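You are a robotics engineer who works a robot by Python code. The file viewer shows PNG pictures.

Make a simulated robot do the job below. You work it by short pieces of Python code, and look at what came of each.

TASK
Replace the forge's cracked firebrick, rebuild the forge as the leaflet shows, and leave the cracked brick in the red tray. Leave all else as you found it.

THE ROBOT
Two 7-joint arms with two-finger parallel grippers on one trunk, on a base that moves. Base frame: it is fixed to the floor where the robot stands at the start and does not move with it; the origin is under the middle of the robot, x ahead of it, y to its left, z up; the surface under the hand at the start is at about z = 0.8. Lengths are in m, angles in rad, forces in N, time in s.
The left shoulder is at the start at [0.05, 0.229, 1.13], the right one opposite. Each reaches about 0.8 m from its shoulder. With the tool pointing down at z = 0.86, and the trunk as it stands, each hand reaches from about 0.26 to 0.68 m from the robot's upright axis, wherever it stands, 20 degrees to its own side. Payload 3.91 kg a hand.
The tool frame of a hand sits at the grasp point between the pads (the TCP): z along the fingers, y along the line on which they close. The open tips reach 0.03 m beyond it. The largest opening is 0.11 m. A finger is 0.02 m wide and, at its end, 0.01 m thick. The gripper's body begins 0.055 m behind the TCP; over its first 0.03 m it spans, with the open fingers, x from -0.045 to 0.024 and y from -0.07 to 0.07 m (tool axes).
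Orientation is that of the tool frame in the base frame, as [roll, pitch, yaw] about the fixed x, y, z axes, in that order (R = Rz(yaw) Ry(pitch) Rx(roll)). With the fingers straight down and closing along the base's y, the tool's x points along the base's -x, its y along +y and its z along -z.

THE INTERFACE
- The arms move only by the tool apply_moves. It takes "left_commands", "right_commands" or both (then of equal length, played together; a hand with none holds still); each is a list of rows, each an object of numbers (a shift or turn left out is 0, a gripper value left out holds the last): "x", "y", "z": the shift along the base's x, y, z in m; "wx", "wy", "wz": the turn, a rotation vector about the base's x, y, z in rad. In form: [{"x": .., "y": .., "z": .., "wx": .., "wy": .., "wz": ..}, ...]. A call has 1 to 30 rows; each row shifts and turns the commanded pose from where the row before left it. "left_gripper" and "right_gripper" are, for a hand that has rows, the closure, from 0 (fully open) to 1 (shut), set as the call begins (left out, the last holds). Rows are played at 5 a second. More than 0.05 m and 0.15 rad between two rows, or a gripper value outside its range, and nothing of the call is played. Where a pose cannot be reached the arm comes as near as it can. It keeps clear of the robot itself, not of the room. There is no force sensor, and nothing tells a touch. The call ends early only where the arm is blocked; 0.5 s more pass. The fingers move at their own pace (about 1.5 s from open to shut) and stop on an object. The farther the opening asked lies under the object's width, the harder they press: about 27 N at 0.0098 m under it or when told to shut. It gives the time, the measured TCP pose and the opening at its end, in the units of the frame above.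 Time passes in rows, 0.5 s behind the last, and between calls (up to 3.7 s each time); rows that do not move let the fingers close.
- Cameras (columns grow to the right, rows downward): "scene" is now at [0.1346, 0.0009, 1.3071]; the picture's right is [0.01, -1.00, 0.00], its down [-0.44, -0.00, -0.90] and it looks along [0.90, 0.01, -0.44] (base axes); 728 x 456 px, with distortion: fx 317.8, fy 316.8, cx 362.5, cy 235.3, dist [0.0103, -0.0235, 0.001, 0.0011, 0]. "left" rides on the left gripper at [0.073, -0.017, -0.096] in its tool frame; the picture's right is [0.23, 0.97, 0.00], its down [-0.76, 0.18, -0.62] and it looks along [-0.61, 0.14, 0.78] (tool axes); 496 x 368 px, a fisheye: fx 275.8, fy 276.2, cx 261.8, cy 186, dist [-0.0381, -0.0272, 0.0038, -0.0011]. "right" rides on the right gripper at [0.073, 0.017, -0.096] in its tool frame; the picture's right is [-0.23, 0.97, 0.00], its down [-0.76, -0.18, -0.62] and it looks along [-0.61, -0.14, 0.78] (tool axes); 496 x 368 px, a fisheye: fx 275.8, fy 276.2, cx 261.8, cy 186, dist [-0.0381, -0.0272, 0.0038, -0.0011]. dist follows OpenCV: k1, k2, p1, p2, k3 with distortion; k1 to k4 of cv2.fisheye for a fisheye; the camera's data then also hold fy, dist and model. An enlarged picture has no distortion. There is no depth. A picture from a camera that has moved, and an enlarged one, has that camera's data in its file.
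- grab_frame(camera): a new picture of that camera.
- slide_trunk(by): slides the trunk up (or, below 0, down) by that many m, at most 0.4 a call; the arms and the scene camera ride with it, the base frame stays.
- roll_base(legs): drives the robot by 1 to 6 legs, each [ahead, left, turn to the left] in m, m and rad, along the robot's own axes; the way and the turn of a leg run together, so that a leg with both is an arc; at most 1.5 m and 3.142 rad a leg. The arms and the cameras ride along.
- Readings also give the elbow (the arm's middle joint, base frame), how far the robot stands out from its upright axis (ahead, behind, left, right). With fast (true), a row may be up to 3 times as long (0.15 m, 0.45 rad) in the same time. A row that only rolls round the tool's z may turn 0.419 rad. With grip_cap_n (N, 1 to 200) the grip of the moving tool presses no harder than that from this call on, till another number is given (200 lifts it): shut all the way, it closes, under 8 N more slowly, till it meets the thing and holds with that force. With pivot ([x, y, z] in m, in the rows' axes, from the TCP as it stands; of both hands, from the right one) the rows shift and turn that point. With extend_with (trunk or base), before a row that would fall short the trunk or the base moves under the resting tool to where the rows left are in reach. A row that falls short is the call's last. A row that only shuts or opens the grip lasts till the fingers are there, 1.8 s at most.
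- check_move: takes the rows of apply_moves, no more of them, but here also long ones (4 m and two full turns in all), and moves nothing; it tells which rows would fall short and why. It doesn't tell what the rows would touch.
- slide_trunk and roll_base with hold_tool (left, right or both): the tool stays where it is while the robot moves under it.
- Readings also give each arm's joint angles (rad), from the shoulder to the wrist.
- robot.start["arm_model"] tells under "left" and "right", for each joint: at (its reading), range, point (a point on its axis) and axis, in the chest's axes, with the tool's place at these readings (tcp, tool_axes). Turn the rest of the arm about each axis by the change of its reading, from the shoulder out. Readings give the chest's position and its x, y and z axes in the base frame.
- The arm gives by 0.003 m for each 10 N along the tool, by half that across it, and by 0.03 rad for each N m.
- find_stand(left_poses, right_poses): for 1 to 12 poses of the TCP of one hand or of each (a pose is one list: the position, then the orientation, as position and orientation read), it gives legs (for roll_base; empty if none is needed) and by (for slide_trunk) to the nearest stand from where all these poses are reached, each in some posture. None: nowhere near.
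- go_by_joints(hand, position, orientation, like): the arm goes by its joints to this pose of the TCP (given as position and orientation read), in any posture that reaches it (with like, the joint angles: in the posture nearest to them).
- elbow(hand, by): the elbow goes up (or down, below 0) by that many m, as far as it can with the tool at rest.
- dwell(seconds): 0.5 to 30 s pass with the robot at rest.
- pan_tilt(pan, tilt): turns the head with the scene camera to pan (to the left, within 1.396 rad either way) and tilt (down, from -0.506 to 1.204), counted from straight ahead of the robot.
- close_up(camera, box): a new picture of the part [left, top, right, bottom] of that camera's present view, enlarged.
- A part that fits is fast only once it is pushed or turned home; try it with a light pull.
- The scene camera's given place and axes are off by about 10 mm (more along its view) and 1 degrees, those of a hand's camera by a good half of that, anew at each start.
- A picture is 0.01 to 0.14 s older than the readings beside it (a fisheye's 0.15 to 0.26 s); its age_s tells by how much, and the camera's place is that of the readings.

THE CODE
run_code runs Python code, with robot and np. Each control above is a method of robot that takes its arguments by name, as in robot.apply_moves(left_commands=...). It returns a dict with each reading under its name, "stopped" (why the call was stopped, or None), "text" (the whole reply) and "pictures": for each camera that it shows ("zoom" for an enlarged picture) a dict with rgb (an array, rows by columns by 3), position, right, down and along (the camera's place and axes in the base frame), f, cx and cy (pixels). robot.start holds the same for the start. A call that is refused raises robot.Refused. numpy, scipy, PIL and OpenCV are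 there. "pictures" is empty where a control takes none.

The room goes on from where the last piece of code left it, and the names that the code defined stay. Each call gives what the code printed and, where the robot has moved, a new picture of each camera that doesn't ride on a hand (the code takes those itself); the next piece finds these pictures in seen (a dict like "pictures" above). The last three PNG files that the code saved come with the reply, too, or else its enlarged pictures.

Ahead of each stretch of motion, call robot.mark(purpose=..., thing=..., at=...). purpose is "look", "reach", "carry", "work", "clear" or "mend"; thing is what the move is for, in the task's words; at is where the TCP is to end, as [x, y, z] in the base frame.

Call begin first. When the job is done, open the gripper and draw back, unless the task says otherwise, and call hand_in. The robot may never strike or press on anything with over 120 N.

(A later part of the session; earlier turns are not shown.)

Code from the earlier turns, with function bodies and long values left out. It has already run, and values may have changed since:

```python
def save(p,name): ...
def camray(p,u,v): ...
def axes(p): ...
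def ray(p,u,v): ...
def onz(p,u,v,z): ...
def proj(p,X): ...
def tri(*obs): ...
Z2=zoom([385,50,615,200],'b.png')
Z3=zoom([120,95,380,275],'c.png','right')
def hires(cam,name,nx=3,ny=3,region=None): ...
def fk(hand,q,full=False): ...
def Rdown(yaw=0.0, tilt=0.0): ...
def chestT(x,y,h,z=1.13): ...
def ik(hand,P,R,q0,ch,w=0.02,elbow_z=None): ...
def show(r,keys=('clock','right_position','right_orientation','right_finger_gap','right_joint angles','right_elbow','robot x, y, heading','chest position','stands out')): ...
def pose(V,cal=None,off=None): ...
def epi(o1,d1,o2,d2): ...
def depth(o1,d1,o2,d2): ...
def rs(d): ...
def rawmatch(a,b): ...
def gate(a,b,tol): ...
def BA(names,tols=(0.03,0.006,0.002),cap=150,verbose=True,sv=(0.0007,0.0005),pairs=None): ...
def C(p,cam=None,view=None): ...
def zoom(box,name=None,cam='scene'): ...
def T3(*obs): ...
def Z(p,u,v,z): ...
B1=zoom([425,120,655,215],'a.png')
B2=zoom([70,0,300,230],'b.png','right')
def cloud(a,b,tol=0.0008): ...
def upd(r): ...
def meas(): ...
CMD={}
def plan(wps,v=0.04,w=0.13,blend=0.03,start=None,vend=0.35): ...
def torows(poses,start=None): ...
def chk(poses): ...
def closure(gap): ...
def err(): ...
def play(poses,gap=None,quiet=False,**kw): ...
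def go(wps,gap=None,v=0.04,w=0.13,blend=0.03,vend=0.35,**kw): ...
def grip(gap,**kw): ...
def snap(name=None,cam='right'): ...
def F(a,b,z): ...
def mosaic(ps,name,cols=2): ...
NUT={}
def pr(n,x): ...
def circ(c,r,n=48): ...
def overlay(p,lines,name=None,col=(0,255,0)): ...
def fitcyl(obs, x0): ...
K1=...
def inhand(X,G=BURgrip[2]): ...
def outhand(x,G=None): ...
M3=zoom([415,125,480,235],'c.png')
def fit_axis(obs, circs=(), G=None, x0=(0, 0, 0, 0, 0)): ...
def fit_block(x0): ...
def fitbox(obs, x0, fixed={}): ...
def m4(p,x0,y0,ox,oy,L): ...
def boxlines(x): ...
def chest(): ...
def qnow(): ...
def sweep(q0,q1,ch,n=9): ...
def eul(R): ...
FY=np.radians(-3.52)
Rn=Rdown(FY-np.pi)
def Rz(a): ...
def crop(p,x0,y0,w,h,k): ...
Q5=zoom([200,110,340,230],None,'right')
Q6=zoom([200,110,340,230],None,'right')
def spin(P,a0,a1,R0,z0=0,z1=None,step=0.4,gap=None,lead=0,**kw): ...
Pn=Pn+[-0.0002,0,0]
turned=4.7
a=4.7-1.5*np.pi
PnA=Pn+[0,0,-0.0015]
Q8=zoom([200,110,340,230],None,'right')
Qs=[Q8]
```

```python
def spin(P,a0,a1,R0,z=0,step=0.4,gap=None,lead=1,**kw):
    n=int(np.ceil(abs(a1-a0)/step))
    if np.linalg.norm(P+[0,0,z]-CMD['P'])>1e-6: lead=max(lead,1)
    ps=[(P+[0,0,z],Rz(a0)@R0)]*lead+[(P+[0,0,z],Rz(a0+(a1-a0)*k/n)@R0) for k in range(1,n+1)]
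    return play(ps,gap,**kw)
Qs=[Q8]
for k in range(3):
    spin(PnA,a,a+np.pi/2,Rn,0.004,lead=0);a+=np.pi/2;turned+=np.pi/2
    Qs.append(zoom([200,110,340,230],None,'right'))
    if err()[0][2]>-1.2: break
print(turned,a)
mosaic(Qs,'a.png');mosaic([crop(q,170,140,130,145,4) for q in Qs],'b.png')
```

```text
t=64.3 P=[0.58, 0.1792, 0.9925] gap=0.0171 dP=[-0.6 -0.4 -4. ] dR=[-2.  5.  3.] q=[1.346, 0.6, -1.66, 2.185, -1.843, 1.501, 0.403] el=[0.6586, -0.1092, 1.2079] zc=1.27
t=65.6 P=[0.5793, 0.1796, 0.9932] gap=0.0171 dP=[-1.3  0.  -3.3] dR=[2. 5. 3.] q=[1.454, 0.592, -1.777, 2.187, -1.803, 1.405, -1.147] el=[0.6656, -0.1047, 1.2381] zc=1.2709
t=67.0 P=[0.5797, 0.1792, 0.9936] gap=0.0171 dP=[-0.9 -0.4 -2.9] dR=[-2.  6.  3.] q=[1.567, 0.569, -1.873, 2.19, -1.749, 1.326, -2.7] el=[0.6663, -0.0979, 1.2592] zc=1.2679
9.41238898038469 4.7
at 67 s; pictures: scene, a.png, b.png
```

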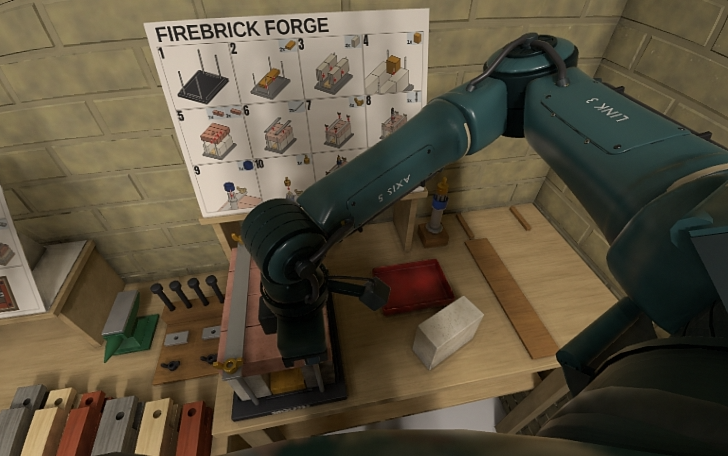

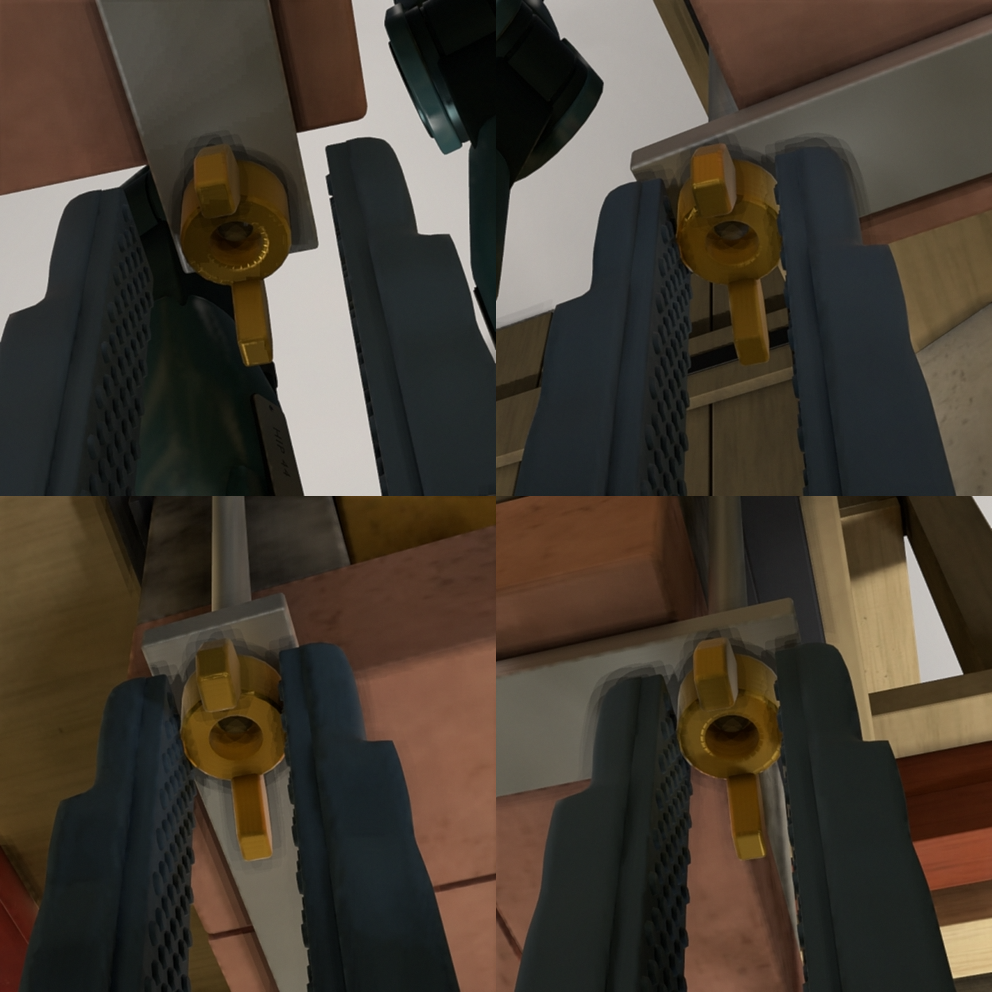

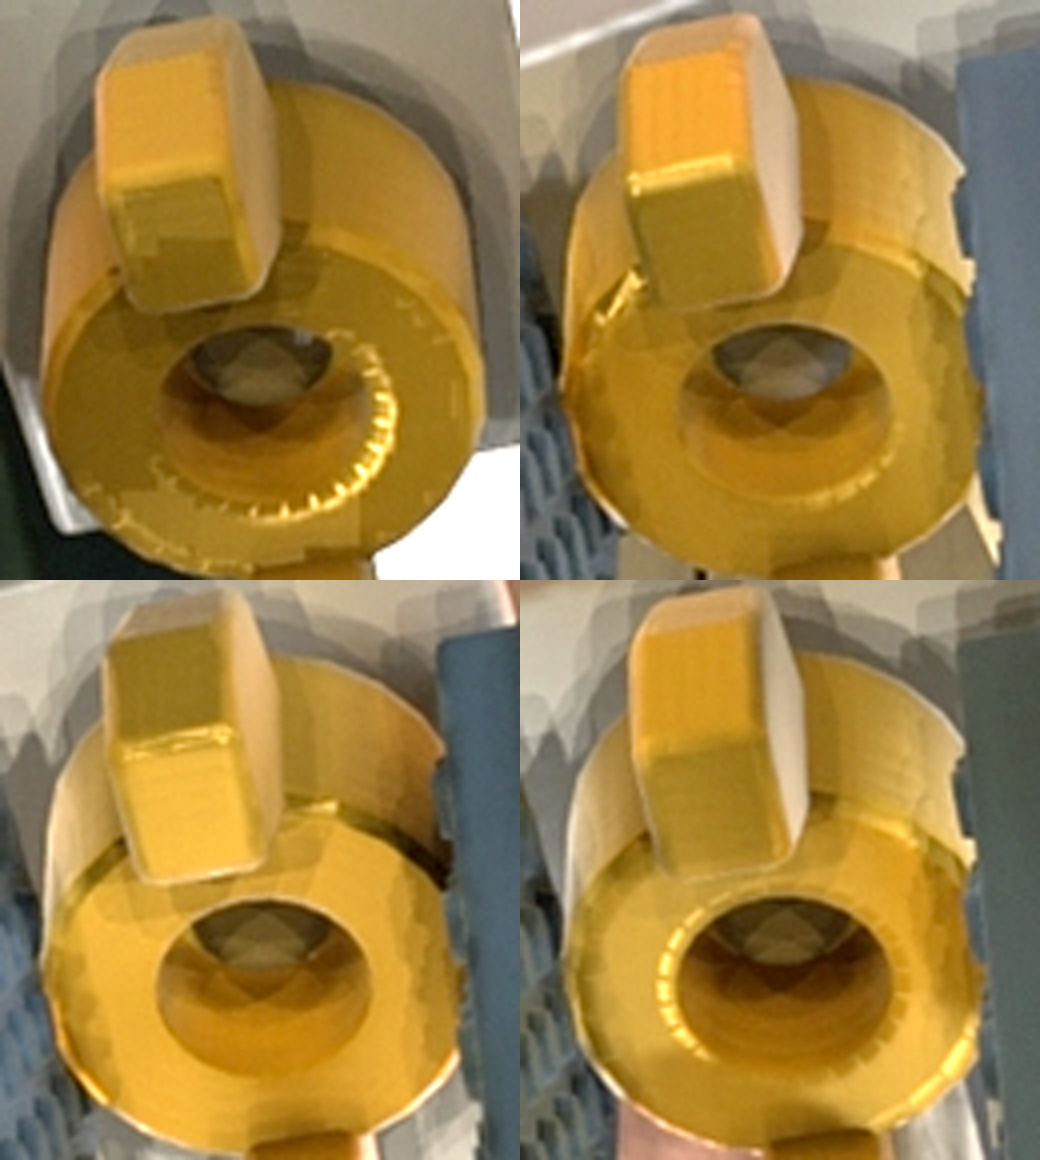

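```python
play([(PnA+[0,0,0.002],Rz(a)@Rn)],gap=0.05)
a0=a-1.5*np.pi
spin(PnA,a,a0,Rn,0.002,lead=0);a=a0
play([(PnA+[0,0,0.002],Rz(a)@Rn)]*2,gap=0.0)
Qs=[]
for k in range(3):
    spin(PnA,a,a+np.pi/2,Rn,0.006,lead=0);a+=np.pi/2;turned+=np.pi/2
    Qs.append(zoom([200,110,340,230],None,'right'))
    if err()[0][2]>-1.2: break
print(turned,a)
mosaic(Qs,'a.png');mosaic([crop(q,170,140,130,145,4) for q in Qs],'b.png')
```

```text
t=67.7 P=[0.5805, 0.1793, 0.9956] gap=0.0499 dP=[-0.1 -0.3  1.1] dR=[0. 6. 1.] q=[1.567, 0.571, -1.869, 2.19, -1.747, 1.328, -2.697] el=[0.6687, -0.0967, 1.2609] zc=1.268
t=70.6 P=[0.5809, 0.1794, 0.9951] gap=0.0499 dP=[ 0.3 -0.2  0.6] dR=[ 4. -2. -5.] q=[1.216, 0.607, -1.517, 2.19, -1.895, 1.613, 1.948] el=[0.6502, -0.1152, 1.1742] zc=1.2683
t=71.5 P=[0.5815, 0.179, 0.9932] gap=0.0368 dP=[ 0.9 -0.6 -1.3] dR=[5. 1. 2.] q=[1.216, 0.607, -1.518, 2.19, -1.895, 1.613, 1.941] el=[0.6534, -0.115, 1.1785] zc=1.2683
t=72.9 P=[0.58, 0.1808, 0.9942] gap=0.0368 dP=[-0.6  1.2 -4.3] dR=[-3.  6.  1.] q=[1.335, 0.602, -1.648, 2.185, -1.845, 1.511, 0.401] el=[0.6579, -0.1089, 1.2091] zc=1.2702
t=74.1 P=[0.5781, 0.1805, 0.9956] gap=0.0368 dP=[-2.5  0.9 -2.9] dR=[-3.  4.  2.] q=[1.445, 0.588, -1.761, 2.189, -1.805, 1.424, -1.141] el=[0.6652, -0.1033, 1.2327] zc=1.2719
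t=75.3 P=[0.5809, 0.1792, 0.9947] gap=0.0368 dP=[ 0.3 -0.4 -3.8] dR=[-1.  3.  4.] q=[1.548, 0.574, -1.862, 2.192, -1.763, 1.335, -2.697] el=[0.6686, -0.1019, 1.2595] zc=1.2709
14.12477796076938 4.7
at 75 s; pictures: scene, a.png, b.png
```

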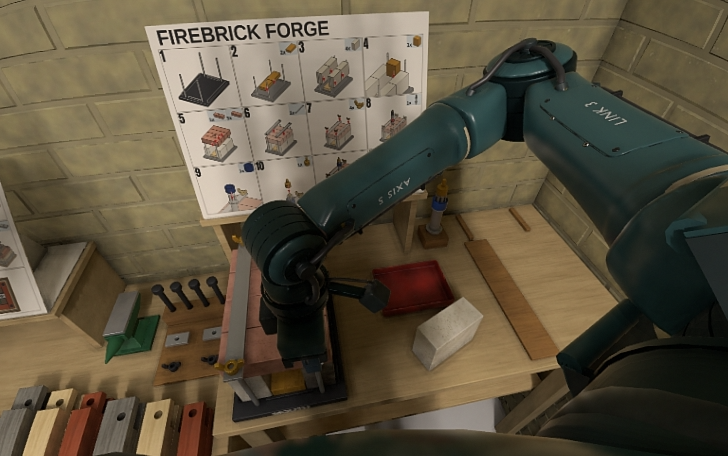

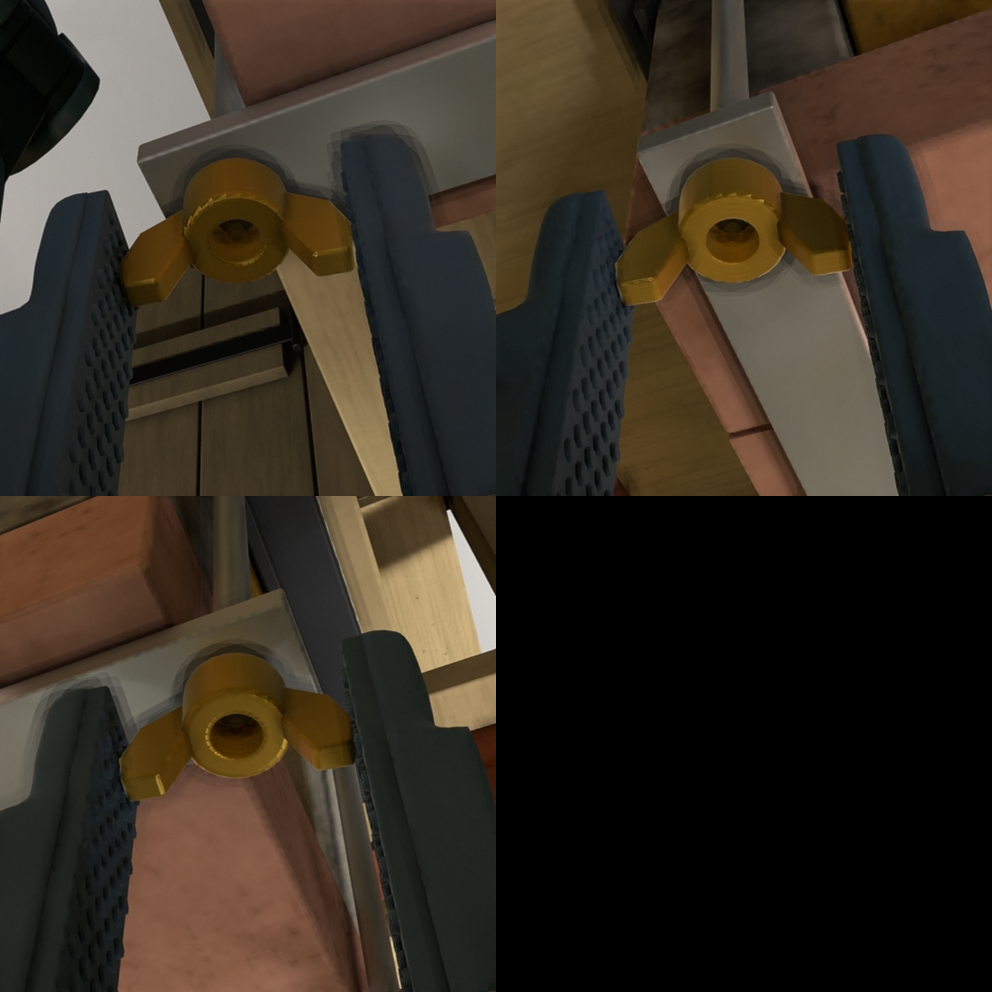

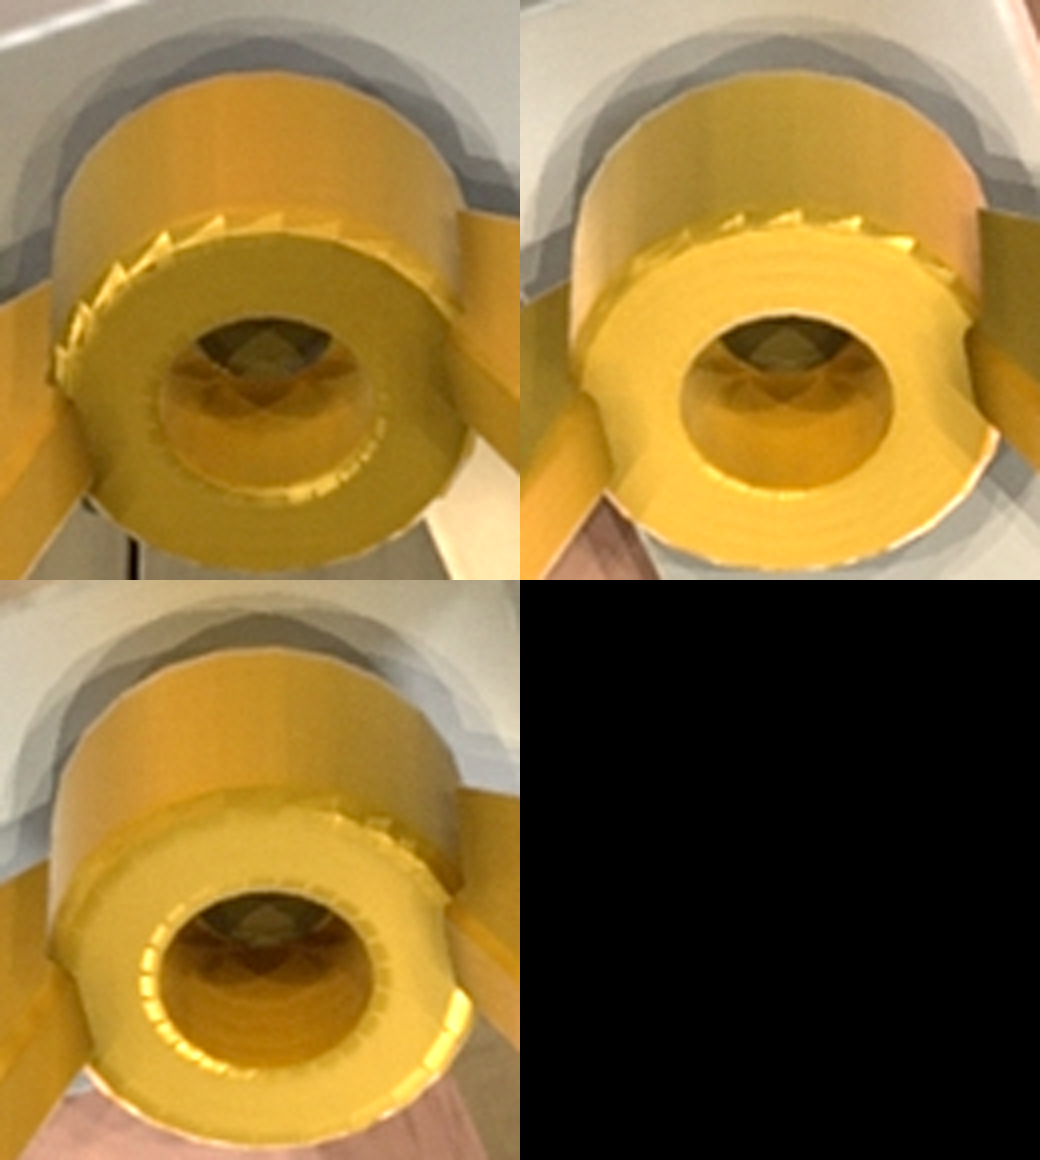

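```python
def rise(t): return 0.00125*t/(2*np.pi)
def stroke_check():
    global a,turned
    z=rise(turned)
    play([(PnA+[0,0,z],Rz(a)@Rn)],gap=0.05,quiet=True)
    a0=a-1.5*np.pi
    spin(PnA,a,a0,Rn,z,lead=0,quiet=True);a=a0
    play([(PnA+[0,0,z],Rz(a)@Rn)]*3,gap=0.0)
    Qs=[]
    for k in range(3):
        spin(PnA,a,a+np.pi/2,Rn,z+0.0042,lead=0);a+=np.pi/2;turned+=np.pi/2
        Qs.append(zoom([200,110,340,230],None,'right'))
        if err()[0][2]>-1.2: break
    print(turned/2/np.pi,a)
    mosaic(Qs+[crop(Qs[-1],172,150,124,124,4)],'a.png')
stroke_check()
```

```text
t=80.3 P=[0.5806, 0.1803, 0.9955] gap=0.0169 dP=[0.  0.7 0.2] dR=[ 2.  1. -4.] q=[1.199, 0.606, -1.503, 2.187, -1.902, 1.625, 1.939] el=[0.6463, -0.1118, 1.177] zc=1.2707
t=81.7 P=[0.5802, 0.1809, 0.9961] gap=0.0169 dP=[-0.4  1.3 -3.4] dR=[ 2.  5. -2.] q=[1.325, 0.604, -1.634, 2.187, -1.85, 1.52, 0.4] el=[0.6584, -0.11, 1.2065] zc=1.2709
t=82.9 P=[0.5791, 0.1802, 0.9963] gap=0.0169 dP=[-1.5  0.6 -3.2] dR=[-1.  3.  0.] q=[1.436, 0.593, -1.751, 2.19, -1.806, 1.429, -1.141] el=[0.6639, -0.1015, 1.2318] zc=1.2712
t=84.2 P=[0.5808, 0.1777, 0.9956] gap=0.0169 dP=[ 0.2 -1.9 -3.9] dR=[-5.  6.  4.] q=[1.532, 0.574, -1.847, 2.187, -1.765, 1.353, -2.704] el=[0.667, -0.0977, 1.2531] zc=1.2718
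2.998028232531909 4.7
at 84 s; pictures: scene, a.png
```

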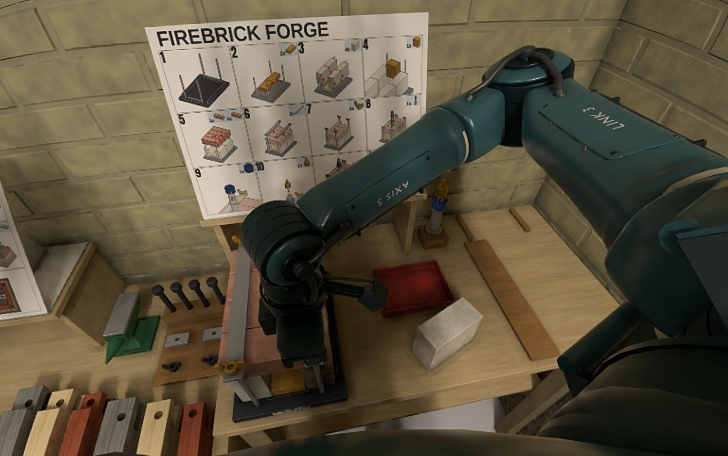

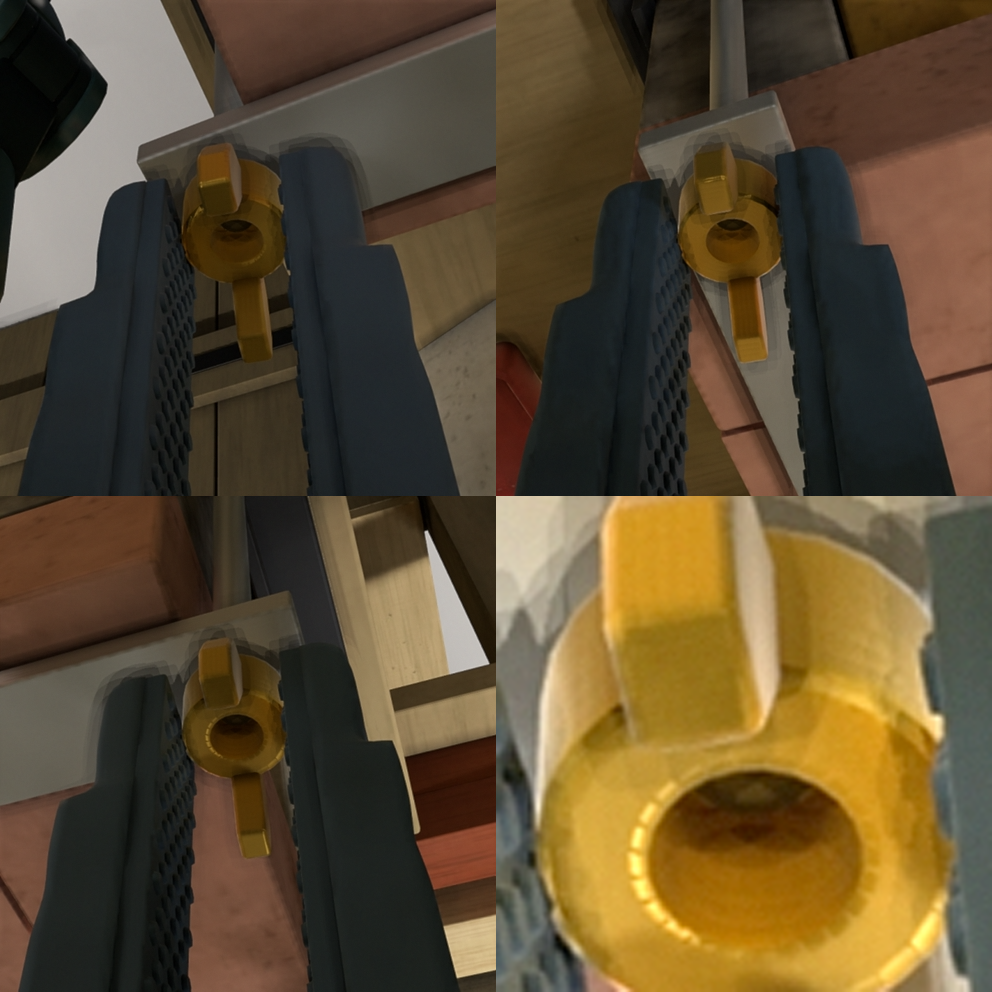

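```python
stroke_check()
```

```text
t=88.7 P=[0.5822, 0.1793, 0.9965] gap=0.0367 dP=[ 1.6 -0.3  0.3] dR=[-4.  5. -3.] q=[1.194, 0.602, -1.489, 2.187, -1.897, 1.641, 1.939] el=[0.6475, -0.1146, 1.1683] zc=1.2691
t=90.1 P=[0.5794, 0.1804, 0.9962] gap=0.0367 dP=[-1.2  0.8 -4.2] dR=[6. 2. 2.] q=[1.326, 0.607, -1.623, 2.194, -1.843, 1.527, 0.4] el=[0.6596, -0.1135, 1.2037] zc=1.2686
t=91.3 P=[0.5794, 0.1791, 0.9979] gap=0.0367 dP=[-1.2 -0.5 -2.5] dR=[1. 5. 1.] q=[1.435, 0.595, -1.737, 2.194, -1.799, 1.44, -1.147] el=[0.66, -0.1066, 1.2292] zc=1.2698
t=92.5 P=[0.5796, 0.1791, 0.9977] gap=0.0367 dP=[-1.  -0.5 -2.7] dR=[-5.  1.  1.] q=[1.545, 0.578, -1.834, 2.196, -1.751, 1.363, -2.697] el=[0.6667, -0.0989, 1.2535] zc=1.2657
3.74802823253191 4.7
at 93 s; pictures: scene, a.png
```

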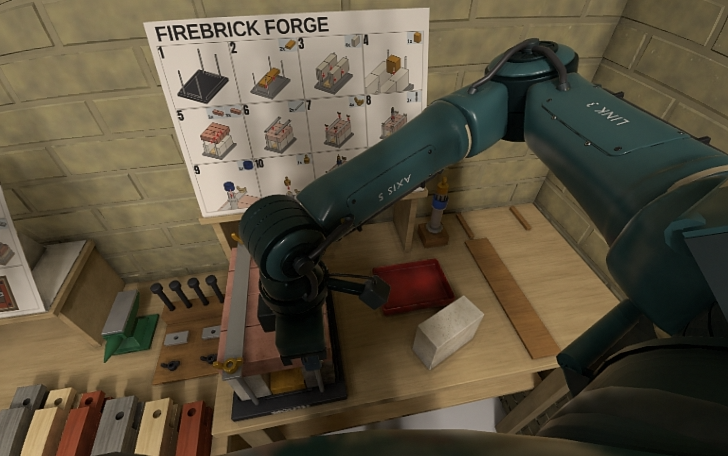

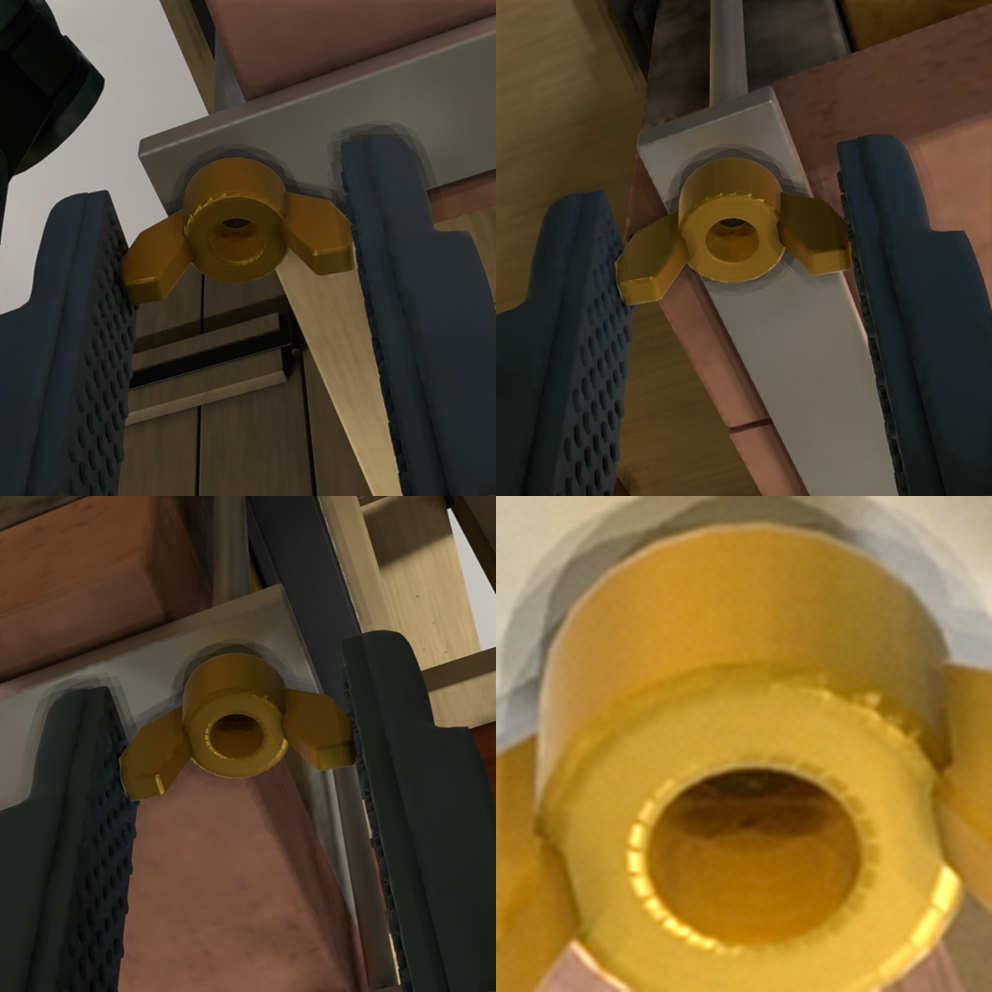

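```python
stroke_check()
```

```text
t=97.5 P=[0.5807, 0.1797, 0.9962] gap=0.0171 dP=[ 0.1  0.1 -1. ] dR=[ 2.  1. -0.] q=[1.208, 0.604, -1.489, 2.194, -1.885, 1.641, 1.941] el=[0.6474, -0.1131, 1.1719] zc=1.2648
t=99.0 P=[0.5791, 0.181, 0.9971] gap=0.0171 dP=[-1.5  1.4 -4.3] dR=[-0.  8.  0.] q=[1.332, 0.604, -1.618, 2.192, -1.833, 1.536, 0.4] el=[0.6576, -0.111, 1.2045] zc=1.2672
t=100.3 P=[0.5808, 0.1793, 1.0015] gap=0.0171 dP=[ 0.2 -0.3  0.1] dR=[-1. -2.  2.] q=[1.447, 0.597, -1.724, 2.197, -1.789, 1.452, -1.148] el=[0.6637, -0.1072, 1.2274] zc=1.2672
4.24802823253191 3.1292036732051036
at 100 s; pictures: scene, a.png
```

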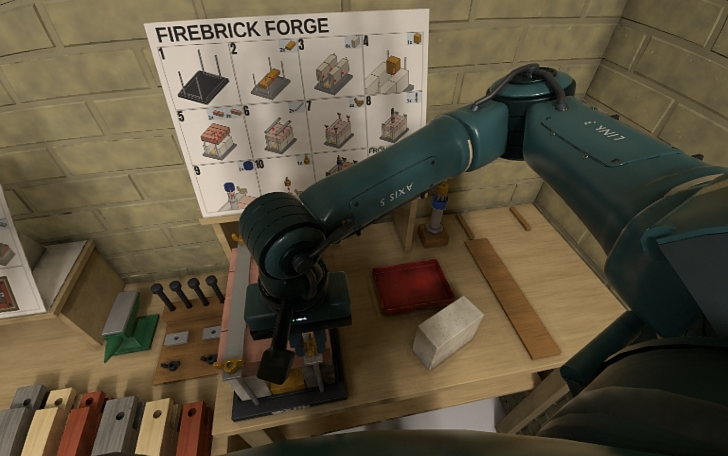

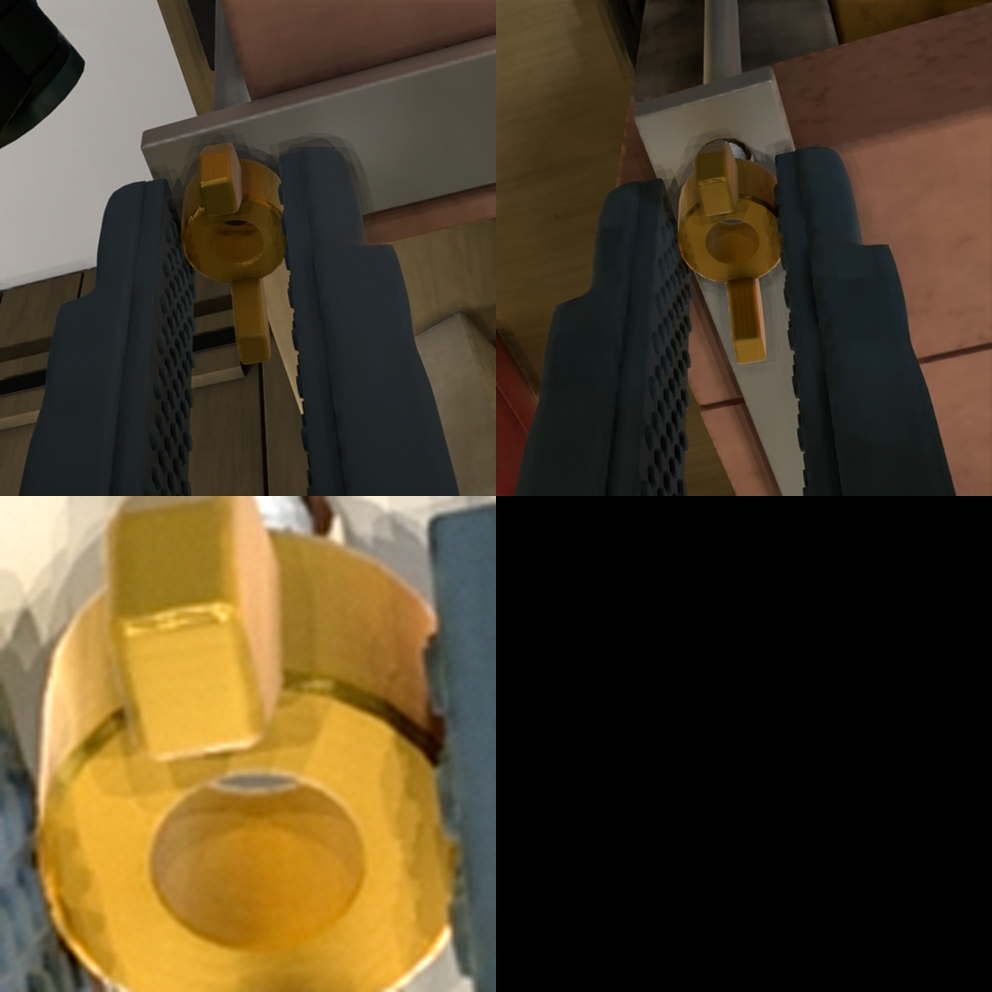

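```python
pr('board BL',T3((B1,399,221),(Z2,397,120),(K1,513,378),(M3,455,411)))
pr('board BR',T3((B1,486,232),(B2,261,423),(Z2,474,126),(K1,629,361),(M3,549,397)))
pr('board FR',T3((B2,110,172),(Z2,521,417),(Z3,50,143)))
pr('board FL',T3((B2,166,162),(Z2,419,404),(Z3,120,132)))
pr('spare bot',T3((Z2,107,343),(Z3,373,114)))
U1=zoom([400,230,570,375],'a.png');U2=zoom([500,320,570,365],'b.png')
for a_,b_ in[('S1','R0'),('S2','R1'),('R1','S3'),('S2','S3'),('R0','R1')]:
    X=cloud(a_,b_);k=(abs(X[:,2]-0.803)<0.012)&(X[:,1]<0.12)&(X[:,0]<0.94);print(a_,b_,k.sum(),np.percentile(X[k,2],[25,50,75]) if k.sum() else '')
```

```text
board BL [ 0.8508 -0.2299  0.8082] [0.0005, 0.0002, 0.0002, 0.0006]
board BR [ 0.8449 -0.2866  0.8111] [0.001, 0.0022, 0.0007, 0.0011, 0.0001]
board FR [ 0.5362 -0.2654  0.8102] [0.0012, 0.0016, 0.0004]
board FL [ 0.541  -0.2084  0.8082] [0.0002, 0.0004, 0.0005]
spare bot [ 0.5716 -0.0159  0.8045] [0.0003, 0.0003]
S1 R0 28 [0.8025 0.8045 0.8092]
S2 R1 7 [0.8027 0.8038 0.8083]
R1 S3 12 [0.7973 0.8021 0.8071]
S2 S3 14 [0.8095 0.8117 0.8127]
R0 R1 5 [0.8067 0.8067 0.808 ]
at 100 s; pictures: a.png, b.png
```

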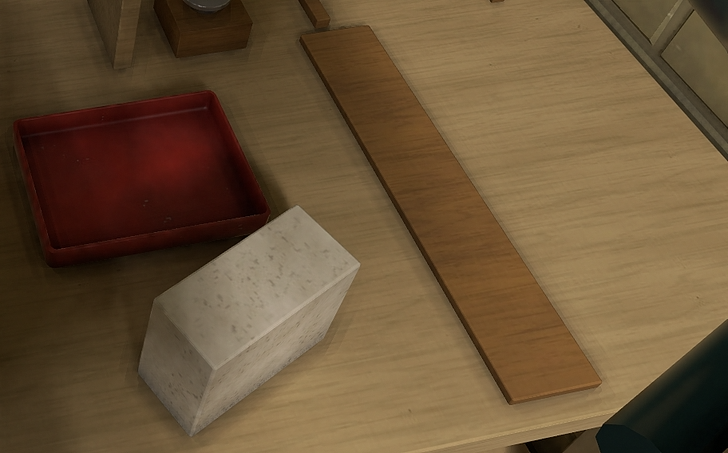

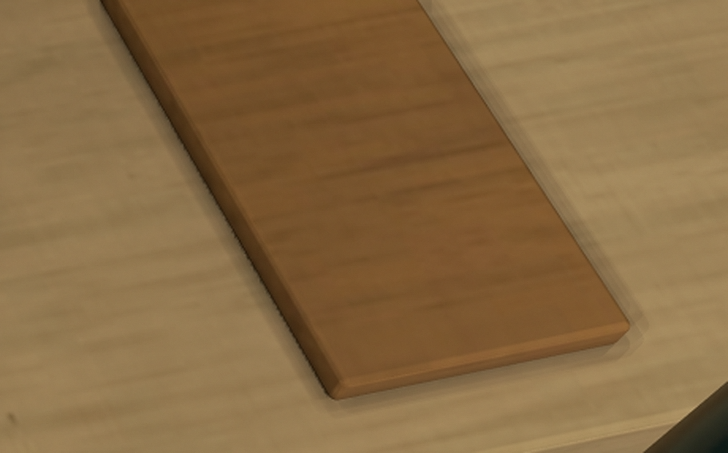

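```python
Rk=Rdown(FY-np.pi/2)
PK={'FR':np.array([0.715,-0.249,0.8095+0.0325]),'FL':np.array([0.785,-0.254,0.8095+0.0325])}
robot.mark(purpose='carry',thing='near right wing nut to the board',at=list(PK['FR']))
Rc_=CMD['R'].copy()
ps=plan([(PnA+[0,0,0.03],Rc_),([0.70,0.03,1.0],Rdown(-0.7)),(PK['FR']+[0,0.01,0.075],Rk),(PK['FR']+[0,0,0.004],Rk)],blend=[0.015,0.07,0.03,0],vend=0.2)
if 'short' not in chk(ps):
    play(ps)
    go([(PK['FR']+[0,0,-0.0005],Rk)],v=0.004)
    zoom([200,110,340,230],'a.png','right');zoom([450,240,540,310],'b.png')
```

```text
17 rows: every row is in reach
t=104.0 P=[0.7149, -0.2488, 0.8461] gap=0.0171 dP=[-0.1  0.2  0.1] dR=[ 1.  1. -3.] q=[1.052, 1.452, -1.78, 1.508, -1.593, 0.843, -1.136] el=[0.4993, -0.3102, 1.2348] zc=1.2671
t=104.7 P=[0.7156, -0.2489, 0.8438] gap=0.0171 dP=[0.6 0.1 2.3] dR=[ 1.  1. -3.] q=[1.047, 1.445, -1.782, 1.499, -1.59, 0.838, -1.138] el=[0.4989, -0.3131, 1.2329] zc=1.2659
at 105 s; pictures: scene, a.png, b.png
```

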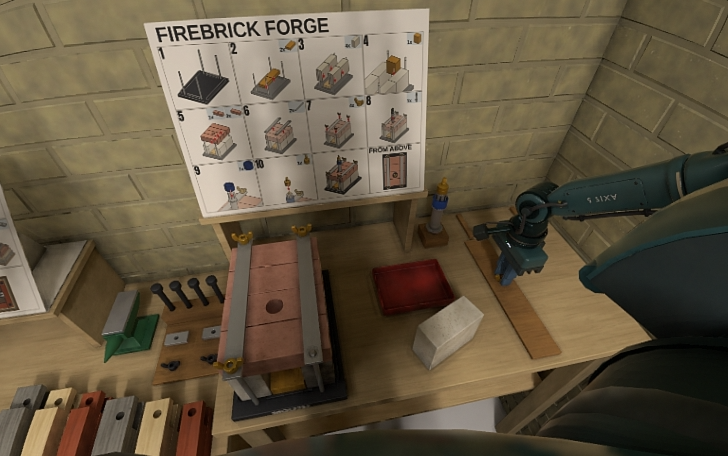

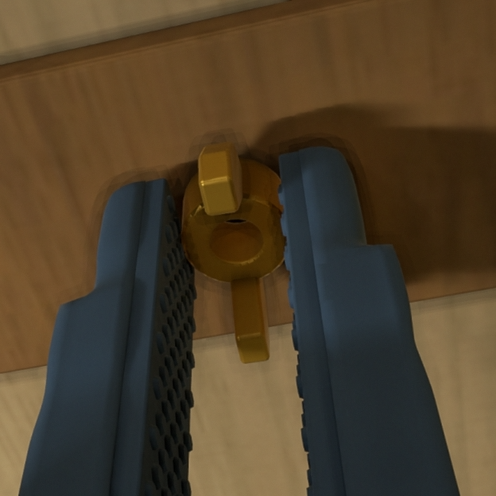

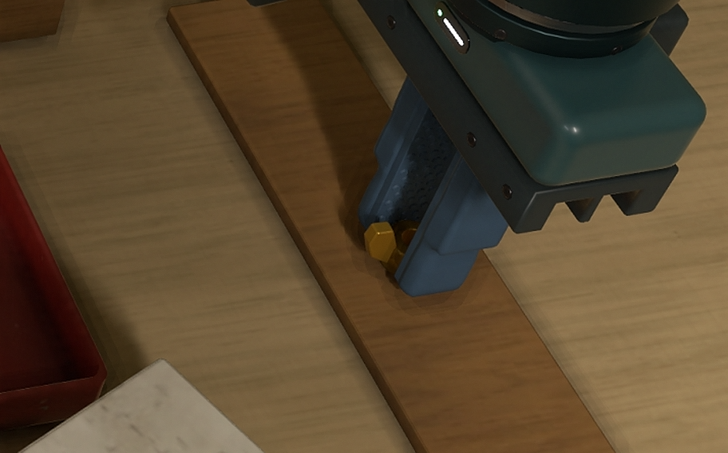

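```python
robot.mark(purpose='clear',thing='near right wing nut',at=list(PK['FR']+[0,0,0.05]))
PK['FR']=PK['FR']+[0,0,0.0008]
play([(PK['FR'],Rk)],gap=0.032)
play(plan([(PK['FR']+[0,0.003,0.045],Rk)],vend=0.8),quiet=True)
def orb(k,ang,z,rho=0.017): return np.r_[NUT[k][:2]+rho*np.array([np.cos(ang+FY),np.sin(ang+FY)]),z]
Ps=orb('FL',np.pi,0.9735+0.03)
robot.mark(purpose='reach',thing='near left wing nut',at=list(Ps))
ps=plan([([0.72,-0.02,1.0],Rdown(FY-2.0)),(Ps+[0.02,-0.05,0.05],Rdown(FY-2.9)),(Ps+[0,0,0.02],Rn),(Ps,Rn)],blend=[0.08,0.03,0.01,0])
if 'short' not in chk(ps):
    play(ps,gap=0.0)
    zoom([200,80,340,220],'a.png','right');zoom([195,320,275,390],'b.png')
```

```text
t=105.5 P=[0.7142, -0.2494, 0.843] gap=0.0318 dP=[-0.8 -0.4  0.2] dR=[ 1.  1. -3.] q=[1.045, 1.447, -1.782, 1.504, -1.593, 0.836, -1.134] el=[0.4989, -0.3131, 1.2329] zc=1.2658
18 rows: every row is in reach
t=110.4 P=[0.5707, 0.2905, 1.0035] gap=0.0 dP=[0.2 0.1 0. ] dR=[-3.  0. -2.] q=[1.325, 0.23, -1.566, 1.881, -1.813, 1.599, 2.012] el=[0.6651, 0.0037, 1.1893] zc=1.2652
at 110 s; pictures: scene, a.png, b.png
```

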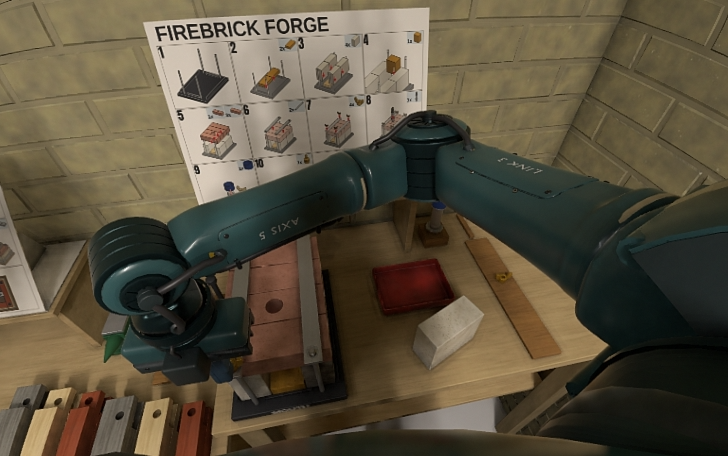

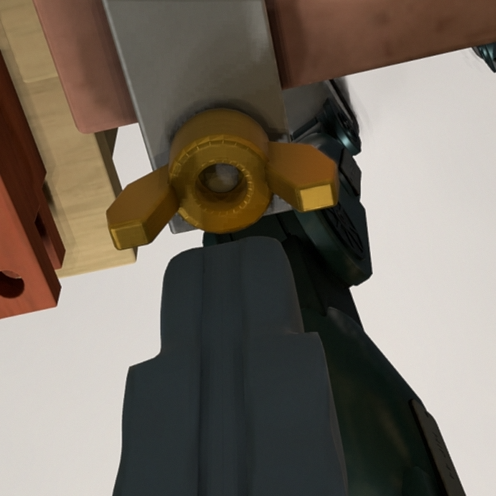

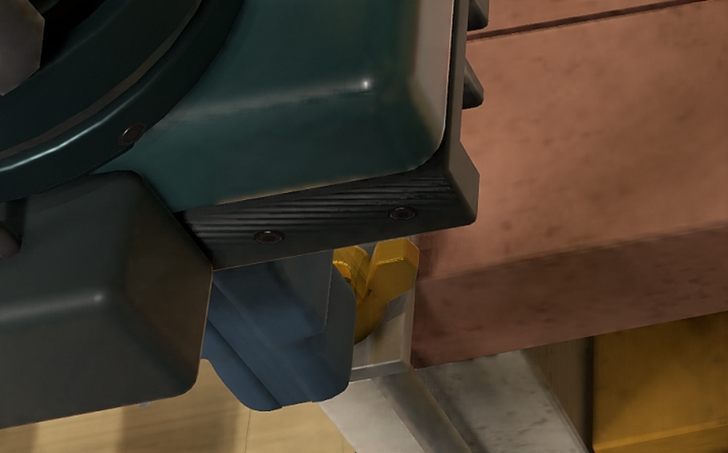

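```python
def orbit(k,a0,a1,t0,R,n_per=13,rho=0.017,zt=0.973,off=np.array([0,0,0.03]),**kw):
    # t0: turns that the nut is up at the start
    n=max(2,int(round(abs(a1-a0)/(2*np.pi)*n_per)));ps=[]
    for i in range(1,n+1):
        an=a0+(a1-a0)*i/n;t=max(0,t0+(an-a0)/(2*np.pi))
        ps.append((orb(k,an,zt+0.00125*t,rho)+off,R))
    return play(ps,**kw)
robot.mark(purpose='work',thing='spin near left wing nut loose',at=list(Ps))
orbit('FL',np.pi,3*np.pi,0,Rn)
zoom([200,80,340,220],'a.png','right');
```

```text
t=113.6 P=[0.571, 0.2916, 1.0034] gap=0.0 dP=[ 0.5  1.2 -0.8] dR=[-1.  0.  0.] q=[1.321, 0.23, -1.562, 1.881, -1.815, 1.599, 2.011] el=[0.6635, 0.0035, 1.192] zc=1.2651
at 114 s; pictures: scene, a.png
```

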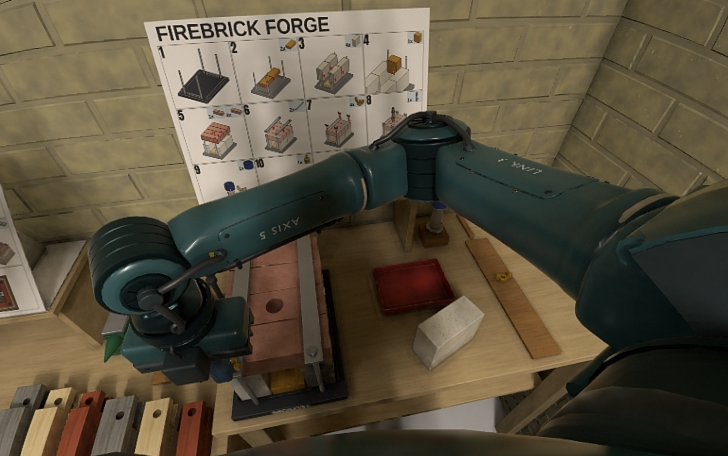

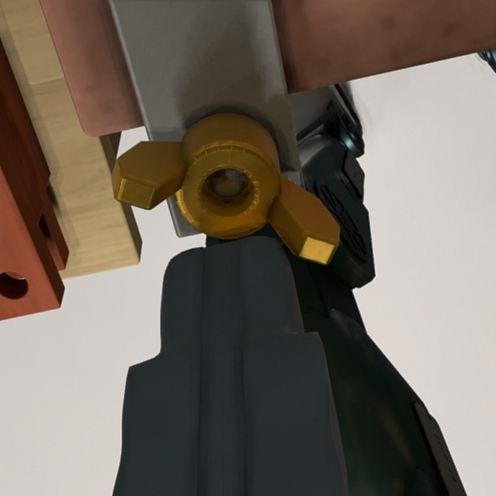

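```python
orbit('FL',3*np.pi,np.radians(1570),0.9,Rn,n_per=10.5)
zoom([200,80,340,220],'a.png','right');
```

```text
t=120.0 P=[0.5793, 0.3037, 1.0075] gap=0.0 dP=[ 1.9  0.6 -0.2] dR=[-1. -2. -2.] q=[1.326, 0.199, -1.548, 1.824, -1.812, 1.607, 1.983] el=[0.6623, 0.0166, 1.1938] zc=1.2651
at 120 s; pictures: scene, a.png
```

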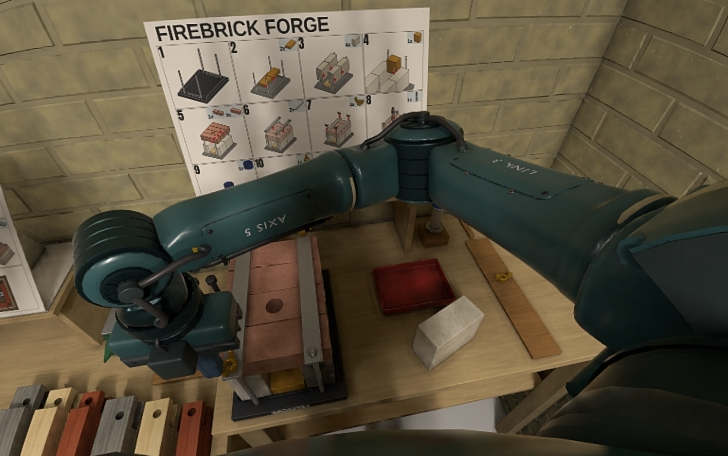

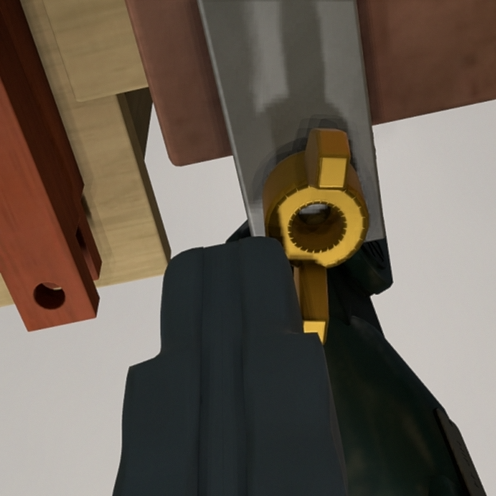

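```python
PfA=np.r_[NUT['FL'][:2],0.9925+0.0047]
robot.mark(purpose='reach',thing='near left wing nut',at=list(PfA))
P0=CMD['P'].copy()
play([(P0+[0.001,0.002,0.007],Rn),(P0+[0.002,0.001,0.014],Rn)],quiet=True)
play([(PfA+[-0.004,0.007,0.025],Rn),(PfA+[0,0,0.025],Rn),(PfA+[0,0,0.018],Rn),(PfA+[0,0,0.008],Rn),(PfA,Rn)],gap=0.034)
play([(PfA,Rn)]*2,gap=0.0)
robot.mark(purpose='work',thing='unscrew near left wing nut',at=list(PfA+[0,0,0.004]))
W0=zoom([200,110,340,230],None,'right')
spin(PfA,0,2.6,Rn,0.0042,lead=0)
W1=zoom([200,110,340,230],None,'right');mosaic([W0,W1],'a.png')
```

```text
t=122.1 P=[0.5889, 0.2901, 0.9963] gap=0.0341 dP=[ 1.4  0.7 -0.9] dR=[-3.  0.  0.] q=[1.321, 0.25, -1.574, 1.84, -1.82, 1.573, 1.953] el=[0.6639, -0.0004, 1.1932] zc=1.2664
t=123.1 P=[0.5881, 0.2878, 0.9964] gap=0.0167 dP=[ 0.6 -1.6 -0.8] dR=[-5.  0.  0.] q=[1.321, 0.251, -1.576, 1.841, -1.82, 1.574, 1.953] el=[0.6639, -0.0004, 1.1932] zc=1.2663
t=125.4 P=[0.5844, 0.289, 0.9981] gap=0.0157 dP=[-3.1 -0.4 -3.3] dR=[1. 8. 7.] q=[1.452, 0.243, -1.703, 1.845, -1.716, 1.447, -0.628] el=[0.668, -0.0001, 1.2274] zc=1.2663
at 125 s; pictures: scene, a.png
```

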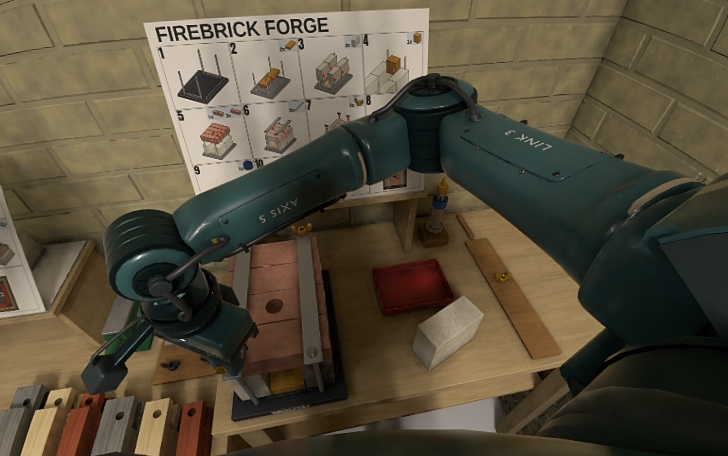

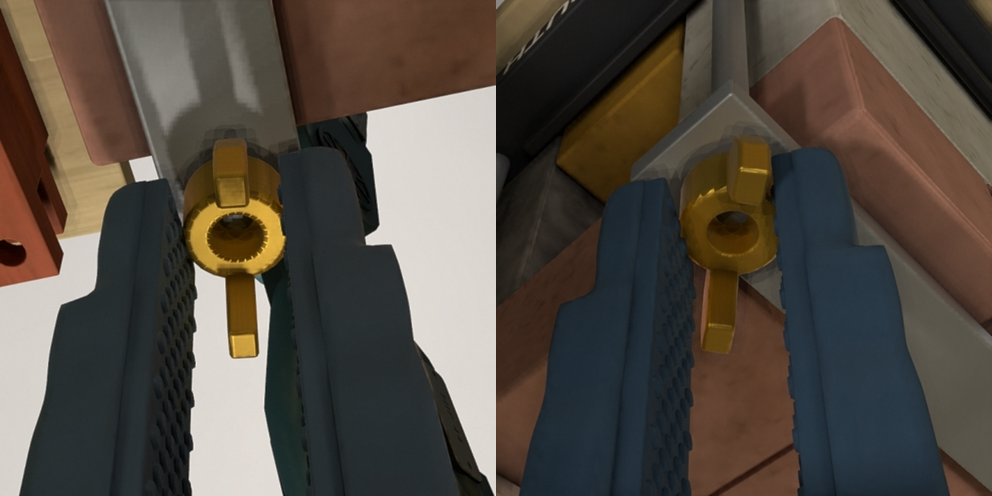

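```python
spin(PfA,2.6,3.75,Rn,0.0042,lead=0)
W2=zoom([200,110,340,230],None,'right');mosaic([W1,W2],'a.png')
```

```text
t=126.3 P=[0.5855, 0.2875, 0.9986] gap=0.0157 dP=[-2.  -1.9 -2.8] dR=[-8.  6.  1.] q=[1.494, 0.236, -1.744, 1.845, -1.686, 1.412, -1.763] el=[0.6755, 0.0087, 1.2381] zc=1.2663
at 126 s; pictures: scene, a.png
```

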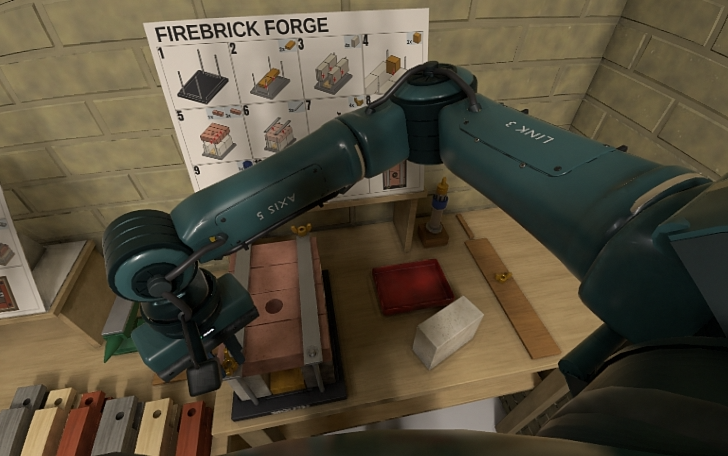

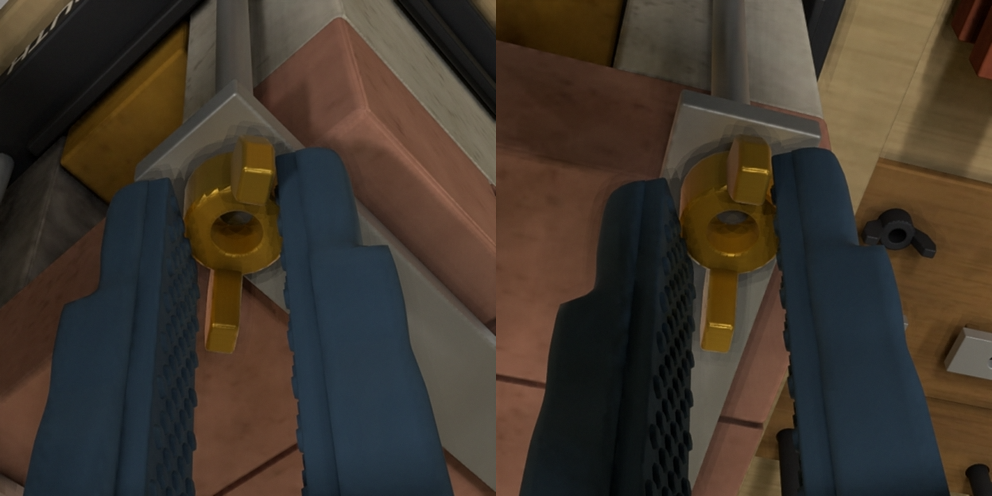

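```python
mosaic([crop(q,172,150,124,124,4) for q in (W0,W1,W2,Q5)],'a.png')
```

```text
at 126 s; pictures: a.png
```

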